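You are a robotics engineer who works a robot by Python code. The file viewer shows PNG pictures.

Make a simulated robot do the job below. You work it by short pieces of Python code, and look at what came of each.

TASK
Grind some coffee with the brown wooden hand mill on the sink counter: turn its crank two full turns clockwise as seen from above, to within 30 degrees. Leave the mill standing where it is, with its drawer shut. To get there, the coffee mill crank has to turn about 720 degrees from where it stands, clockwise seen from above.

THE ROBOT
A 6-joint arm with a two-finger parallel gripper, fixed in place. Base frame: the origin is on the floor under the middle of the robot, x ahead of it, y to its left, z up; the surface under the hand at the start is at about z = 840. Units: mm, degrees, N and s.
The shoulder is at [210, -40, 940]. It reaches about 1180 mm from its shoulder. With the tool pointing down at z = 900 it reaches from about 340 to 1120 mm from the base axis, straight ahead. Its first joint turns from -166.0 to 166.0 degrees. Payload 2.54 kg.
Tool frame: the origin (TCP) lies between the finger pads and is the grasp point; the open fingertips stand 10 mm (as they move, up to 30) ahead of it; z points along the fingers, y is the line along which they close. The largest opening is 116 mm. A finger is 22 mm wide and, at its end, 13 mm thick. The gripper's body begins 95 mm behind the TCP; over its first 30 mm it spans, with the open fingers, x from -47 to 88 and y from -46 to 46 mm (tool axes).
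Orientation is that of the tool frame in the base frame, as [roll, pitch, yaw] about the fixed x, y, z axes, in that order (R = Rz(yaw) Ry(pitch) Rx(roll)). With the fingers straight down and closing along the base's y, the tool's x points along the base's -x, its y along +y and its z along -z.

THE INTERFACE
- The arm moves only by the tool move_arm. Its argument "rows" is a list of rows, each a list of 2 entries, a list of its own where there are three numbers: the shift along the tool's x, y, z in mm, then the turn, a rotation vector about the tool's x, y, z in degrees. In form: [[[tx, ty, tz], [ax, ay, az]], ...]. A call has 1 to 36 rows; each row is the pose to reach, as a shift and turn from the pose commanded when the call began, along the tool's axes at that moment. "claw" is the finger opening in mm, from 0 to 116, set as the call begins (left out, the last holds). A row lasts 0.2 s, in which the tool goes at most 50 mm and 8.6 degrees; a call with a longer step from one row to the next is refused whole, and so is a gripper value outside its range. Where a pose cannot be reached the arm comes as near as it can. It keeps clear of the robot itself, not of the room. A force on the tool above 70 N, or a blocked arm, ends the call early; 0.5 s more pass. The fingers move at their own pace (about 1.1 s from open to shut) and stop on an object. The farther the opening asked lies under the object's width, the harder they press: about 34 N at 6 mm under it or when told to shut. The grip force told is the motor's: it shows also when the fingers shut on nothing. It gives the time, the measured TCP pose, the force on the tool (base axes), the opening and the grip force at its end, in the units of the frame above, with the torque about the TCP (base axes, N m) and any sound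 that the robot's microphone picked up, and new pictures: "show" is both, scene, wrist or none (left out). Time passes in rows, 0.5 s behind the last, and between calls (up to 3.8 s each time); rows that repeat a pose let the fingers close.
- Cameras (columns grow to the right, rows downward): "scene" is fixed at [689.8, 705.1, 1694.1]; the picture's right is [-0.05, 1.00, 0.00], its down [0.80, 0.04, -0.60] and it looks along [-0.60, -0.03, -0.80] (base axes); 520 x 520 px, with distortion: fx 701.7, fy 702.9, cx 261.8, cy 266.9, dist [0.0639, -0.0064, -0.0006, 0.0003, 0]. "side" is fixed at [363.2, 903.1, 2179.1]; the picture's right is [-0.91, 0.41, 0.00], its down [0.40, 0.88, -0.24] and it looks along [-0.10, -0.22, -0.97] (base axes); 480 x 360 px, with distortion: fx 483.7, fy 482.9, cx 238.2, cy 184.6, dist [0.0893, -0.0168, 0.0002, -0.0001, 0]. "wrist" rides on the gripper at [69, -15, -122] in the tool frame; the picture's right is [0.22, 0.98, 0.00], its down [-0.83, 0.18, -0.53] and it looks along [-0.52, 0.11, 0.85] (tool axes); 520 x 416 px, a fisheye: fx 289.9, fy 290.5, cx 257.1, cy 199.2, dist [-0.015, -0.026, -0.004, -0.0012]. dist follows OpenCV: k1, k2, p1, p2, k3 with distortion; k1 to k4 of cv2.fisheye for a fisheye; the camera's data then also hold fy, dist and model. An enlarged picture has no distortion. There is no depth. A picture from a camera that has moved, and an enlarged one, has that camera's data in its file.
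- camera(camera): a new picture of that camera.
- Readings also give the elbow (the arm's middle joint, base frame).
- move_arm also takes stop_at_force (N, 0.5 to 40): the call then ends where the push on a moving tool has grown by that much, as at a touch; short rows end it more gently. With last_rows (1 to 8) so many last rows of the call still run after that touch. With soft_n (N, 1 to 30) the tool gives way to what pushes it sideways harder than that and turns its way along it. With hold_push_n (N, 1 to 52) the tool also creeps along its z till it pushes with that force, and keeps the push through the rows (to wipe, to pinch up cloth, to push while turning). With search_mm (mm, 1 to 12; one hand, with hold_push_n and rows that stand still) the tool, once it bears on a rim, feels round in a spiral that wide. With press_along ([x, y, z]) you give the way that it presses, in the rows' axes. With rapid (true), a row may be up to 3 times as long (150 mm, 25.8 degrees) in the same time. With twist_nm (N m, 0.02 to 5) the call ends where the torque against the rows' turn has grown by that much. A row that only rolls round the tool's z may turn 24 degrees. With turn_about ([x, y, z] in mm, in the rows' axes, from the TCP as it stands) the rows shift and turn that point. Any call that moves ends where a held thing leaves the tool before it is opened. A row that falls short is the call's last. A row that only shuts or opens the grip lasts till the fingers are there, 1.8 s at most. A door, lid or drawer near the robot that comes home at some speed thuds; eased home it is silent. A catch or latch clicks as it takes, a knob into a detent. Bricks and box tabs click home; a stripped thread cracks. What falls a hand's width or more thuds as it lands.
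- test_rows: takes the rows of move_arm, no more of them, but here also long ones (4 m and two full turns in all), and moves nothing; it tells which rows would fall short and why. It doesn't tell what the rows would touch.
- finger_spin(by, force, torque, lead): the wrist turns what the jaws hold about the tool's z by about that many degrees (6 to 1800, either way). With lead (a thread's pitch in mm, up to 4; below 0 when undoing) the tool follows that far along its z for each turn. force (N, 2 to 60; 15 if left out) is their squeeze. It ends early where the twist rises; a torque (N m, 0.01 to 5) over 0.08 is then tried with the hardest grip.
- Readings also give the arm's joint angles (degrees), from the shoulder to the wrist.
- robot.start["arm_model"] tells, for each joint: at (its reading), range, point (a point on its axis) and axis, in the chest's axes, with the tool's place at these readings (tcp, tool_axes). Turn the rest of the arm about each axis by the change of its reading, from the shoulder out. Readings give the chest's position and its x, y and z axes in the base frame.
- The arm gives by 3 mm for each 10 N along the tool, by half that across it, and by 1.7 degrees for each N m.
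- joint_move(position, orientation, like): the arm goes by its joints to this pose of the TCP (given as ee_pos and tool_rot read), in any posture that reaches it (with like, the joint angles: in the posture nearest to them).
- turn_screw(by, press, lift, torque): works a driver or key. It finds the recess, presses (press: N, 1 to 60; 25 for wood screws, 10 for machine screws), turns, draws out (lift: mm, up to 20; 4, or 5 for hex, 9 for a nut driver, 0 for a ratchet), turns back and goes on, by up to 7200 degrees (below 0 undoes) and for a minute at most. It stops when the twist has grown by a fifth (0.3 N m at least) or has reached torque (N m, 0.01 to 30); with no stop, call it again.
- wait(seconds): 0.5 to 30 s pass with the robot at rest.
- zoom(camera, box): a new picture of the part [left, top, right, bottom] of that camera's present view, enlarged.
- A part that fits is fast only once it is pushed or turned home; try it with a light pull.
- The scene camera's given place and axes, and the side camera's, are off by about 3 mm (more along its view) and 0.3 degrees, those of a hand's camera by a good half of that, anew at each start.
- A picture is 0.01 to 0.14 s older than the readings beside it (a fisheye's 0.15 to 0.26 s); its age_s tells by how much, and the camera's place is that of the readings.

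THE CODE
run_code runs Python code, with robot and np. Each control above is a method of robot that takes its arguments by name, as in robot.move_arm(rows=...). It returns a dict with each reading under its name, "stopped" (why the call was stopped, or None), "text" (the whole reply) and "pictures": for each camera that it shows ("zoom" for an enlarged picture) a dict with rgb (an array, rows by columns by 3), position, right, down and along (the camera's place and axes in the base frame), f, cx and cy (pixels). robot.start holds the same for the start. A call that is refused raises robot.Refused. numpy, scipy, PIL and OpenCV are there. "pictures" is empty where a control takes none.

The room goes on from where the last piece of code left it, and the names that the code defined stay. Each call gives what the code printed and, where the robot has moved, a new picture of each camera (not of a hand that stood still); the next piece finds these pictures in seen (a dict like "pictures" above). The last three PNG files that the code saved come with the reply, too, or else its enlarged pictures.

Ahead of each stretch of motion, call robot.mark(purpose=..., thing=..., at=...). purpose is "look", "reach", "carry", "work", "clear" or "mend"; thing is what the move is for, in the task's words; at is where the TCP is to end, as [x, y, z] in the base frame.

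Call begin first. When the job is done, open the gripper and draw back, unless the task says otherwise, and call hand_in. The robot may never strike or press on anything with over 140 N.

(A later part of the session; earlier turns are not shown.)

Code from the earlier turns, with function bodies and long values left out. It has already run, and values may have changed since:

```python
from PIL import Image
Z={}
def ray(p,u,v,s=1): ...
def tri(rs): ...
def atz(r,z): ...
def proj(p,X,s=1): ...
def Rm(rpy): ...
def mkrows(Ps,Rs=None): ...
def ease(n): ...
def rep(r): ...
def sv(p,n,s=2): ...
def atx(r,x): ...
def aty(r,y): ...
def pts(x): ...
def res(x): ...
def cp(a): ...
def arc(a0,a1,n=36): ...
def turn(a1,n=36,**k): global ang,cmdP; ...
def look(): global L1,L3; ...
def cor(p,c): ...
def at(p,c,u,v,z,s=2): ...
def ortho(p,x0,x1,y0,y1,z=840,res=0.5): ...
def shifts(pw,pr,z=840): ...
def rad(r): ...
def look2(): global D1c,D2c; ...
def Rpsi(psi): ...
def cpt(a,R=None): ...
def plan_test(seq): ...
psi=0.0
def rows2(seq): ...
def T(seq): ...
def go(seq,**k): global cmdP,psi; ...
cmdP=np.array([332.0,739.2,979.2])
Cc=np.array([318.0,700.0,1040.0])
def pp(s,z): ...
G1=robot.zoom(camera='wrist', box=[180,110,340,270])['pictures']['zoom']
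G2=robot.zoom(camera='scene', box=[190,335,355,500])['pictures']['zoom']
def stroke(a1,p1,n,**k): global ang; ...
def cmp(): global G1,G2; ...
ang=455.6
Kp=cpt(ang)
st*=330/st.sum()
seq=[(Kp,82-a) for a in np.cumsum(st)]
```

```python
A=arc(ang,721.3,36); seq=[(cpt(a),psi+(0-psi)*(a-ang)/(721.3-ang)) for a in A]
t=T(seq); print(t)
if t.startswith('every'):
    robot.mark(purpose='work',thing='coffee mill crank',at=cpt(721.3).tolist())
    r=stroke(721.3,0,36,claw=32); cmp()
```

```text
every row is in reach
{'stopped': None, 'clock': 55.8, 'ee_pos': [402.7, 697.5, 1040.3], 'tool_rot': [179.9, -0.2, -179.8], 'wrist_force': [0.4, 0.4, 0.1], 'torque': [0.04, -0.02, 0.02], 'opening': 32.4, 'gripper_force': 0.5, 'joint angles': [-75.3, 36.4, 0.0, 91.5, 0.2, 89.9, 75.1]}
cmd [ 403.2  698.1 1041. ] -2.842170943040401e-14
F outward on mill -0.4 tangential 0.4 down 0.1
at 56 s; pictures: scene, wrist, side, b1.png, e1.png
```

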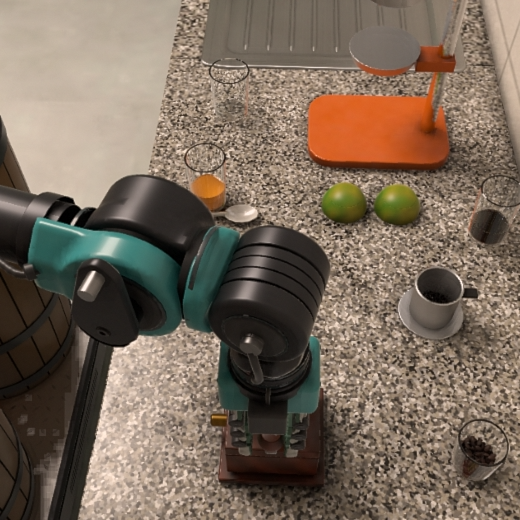

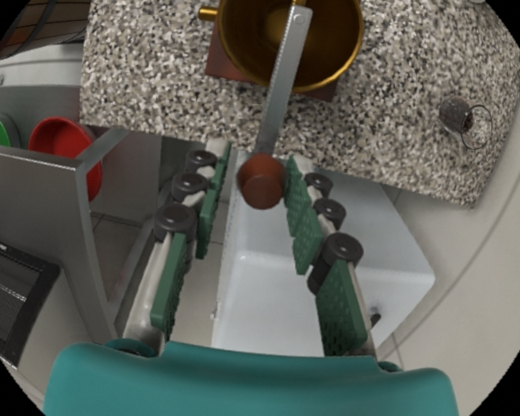

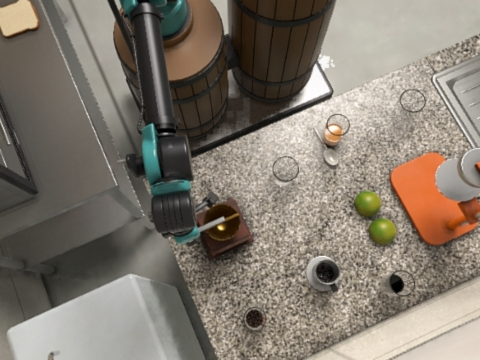

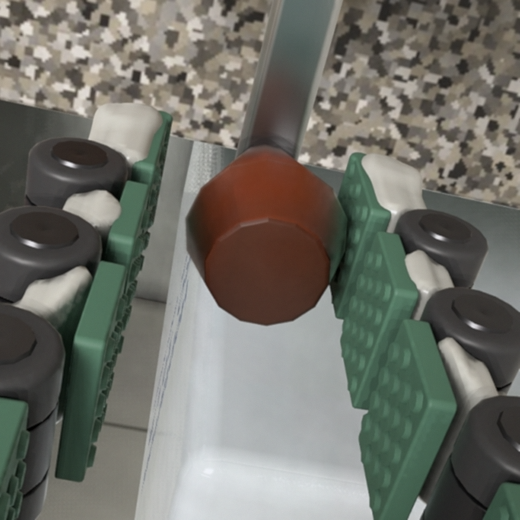

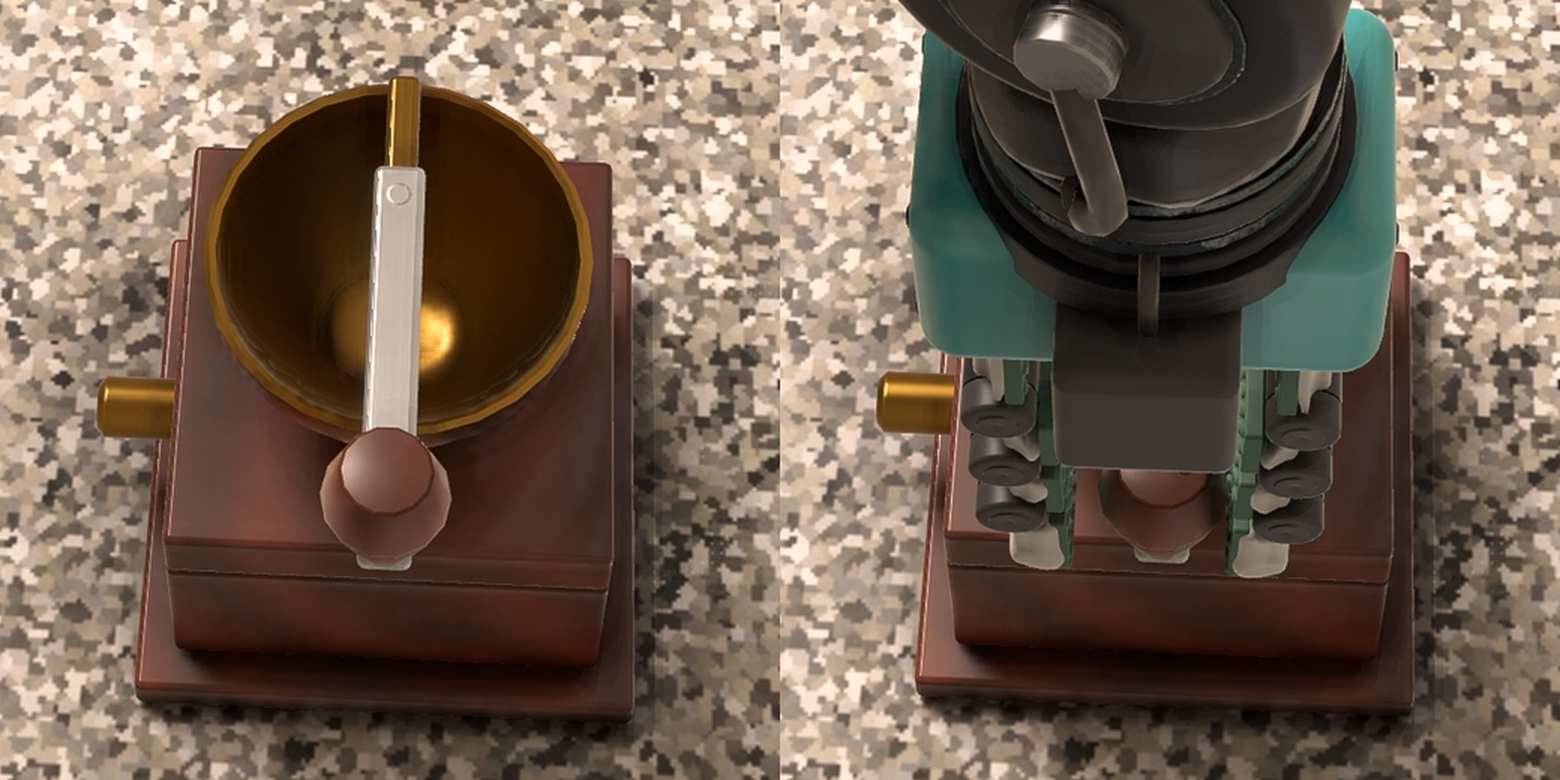

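```python
g=np.array([385,590,1190.])
robot.mark(purpose='clear',thing='coffee mill crank',at=g.tolist())
p0=cmdP.copy()
seq=[(p0+np.array(d),0) for d in ([0,1.5,1],[0,2,8],[0,2,26],[0,1,52],[-2,-10,82],[-6,-34,110],[-11,-64,131],[-16,-92,144])]+[(g,0)]
r=go(seq,claw=90)
G2=robot.zoom(camera='scene', box=[190,335,355,500])['pictures']['zoom']
Image.fromarray(np.hstack([Z['scene']['rgb'],G2['rgb']])).resize((1560,780),Image.LANCZOS).save('e1.png')
G3=robot.zoom(camera='side', box=[175,185,265,275])['pictures']['zoom']
Image.fromarray(np.hstack([Z['side']['rgb'],G3['rgb']])).resize((1440,537),Image.LANCZOS).save('d2.png')
G1=robot.zoom(camera='wrist', box=[260,0,460,170])['pictures']['zoom']; Image.fromarray(G1['rgb']).save('b1.png')
```

```text
{'stopped': None, 'clock': 58.0, 'ee_pos': [383.5, 588.3, 1189.8], 'tool_rot': [-179.9, 0.3, -180.0], 'wrist_force': [-0.2, -0.4, 0.2], 'torque': [0.01, -0.01, -0.01], 'opening': 90.1, 'gripper_force': 0.1, 'joint angles': [-74.7, 21.7, 0.0, 77.7, -0.2, 89.8, 74.6]}
cmd [ 385.  590. 1190.] 0.0
at 58 s; pictures: scene, wrist, side, e1.png, d2.png, b1.png
```

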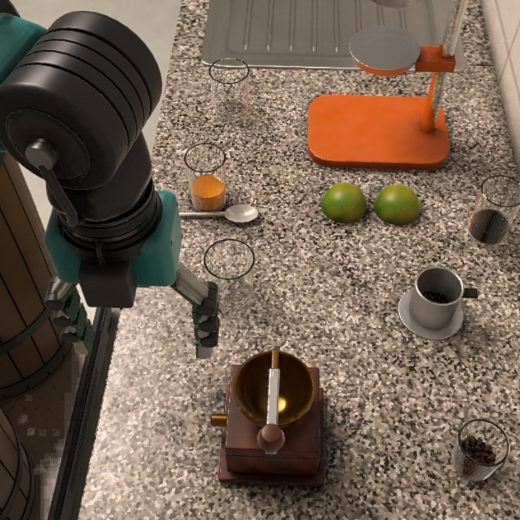

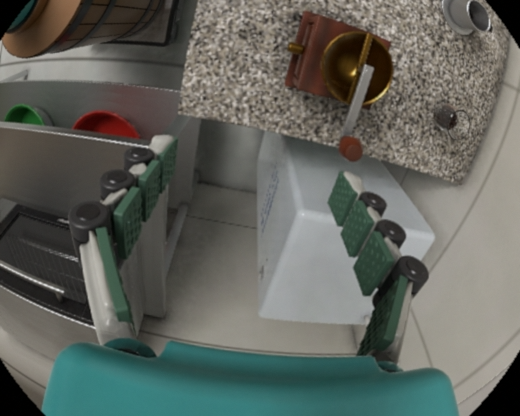

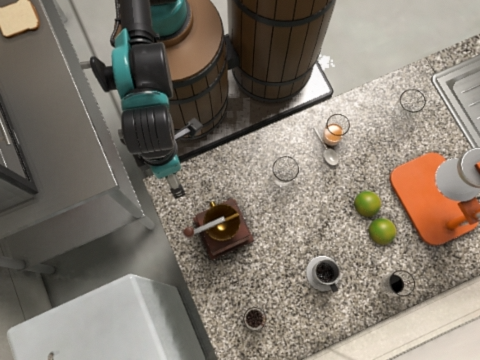

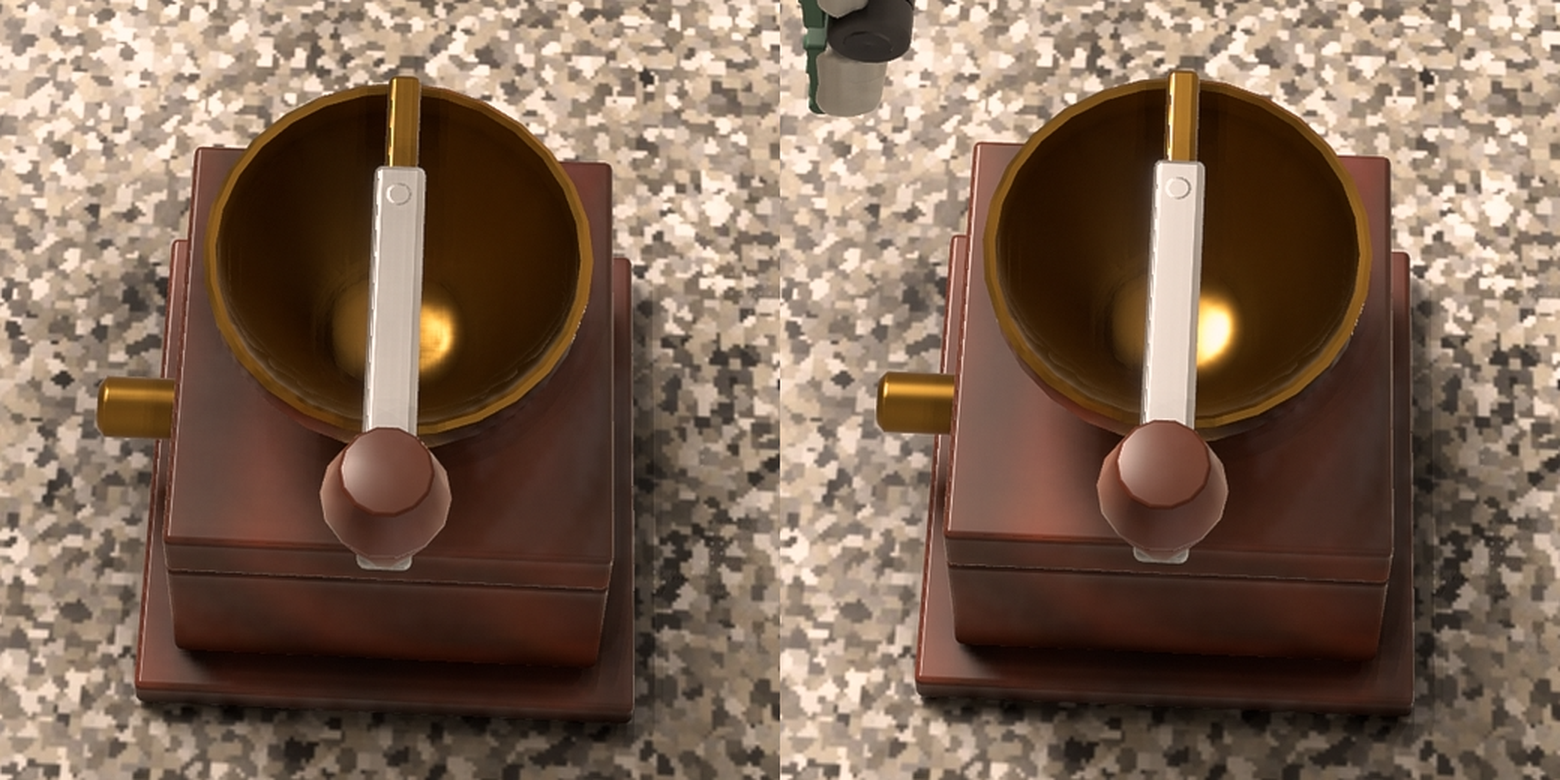

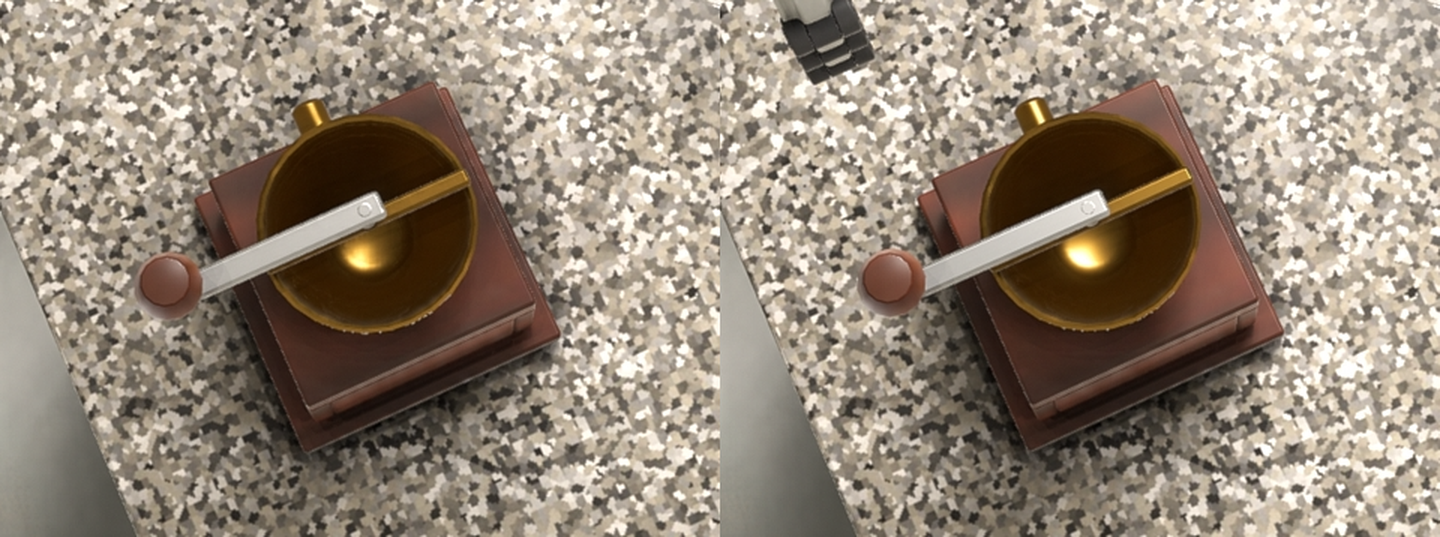

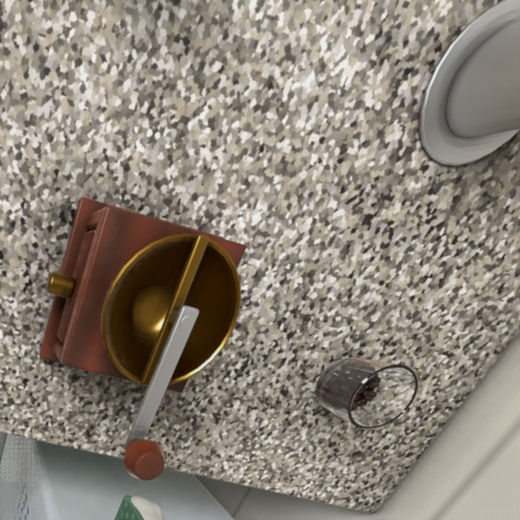

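Request:
hand_in()

```text
Handed in.
```

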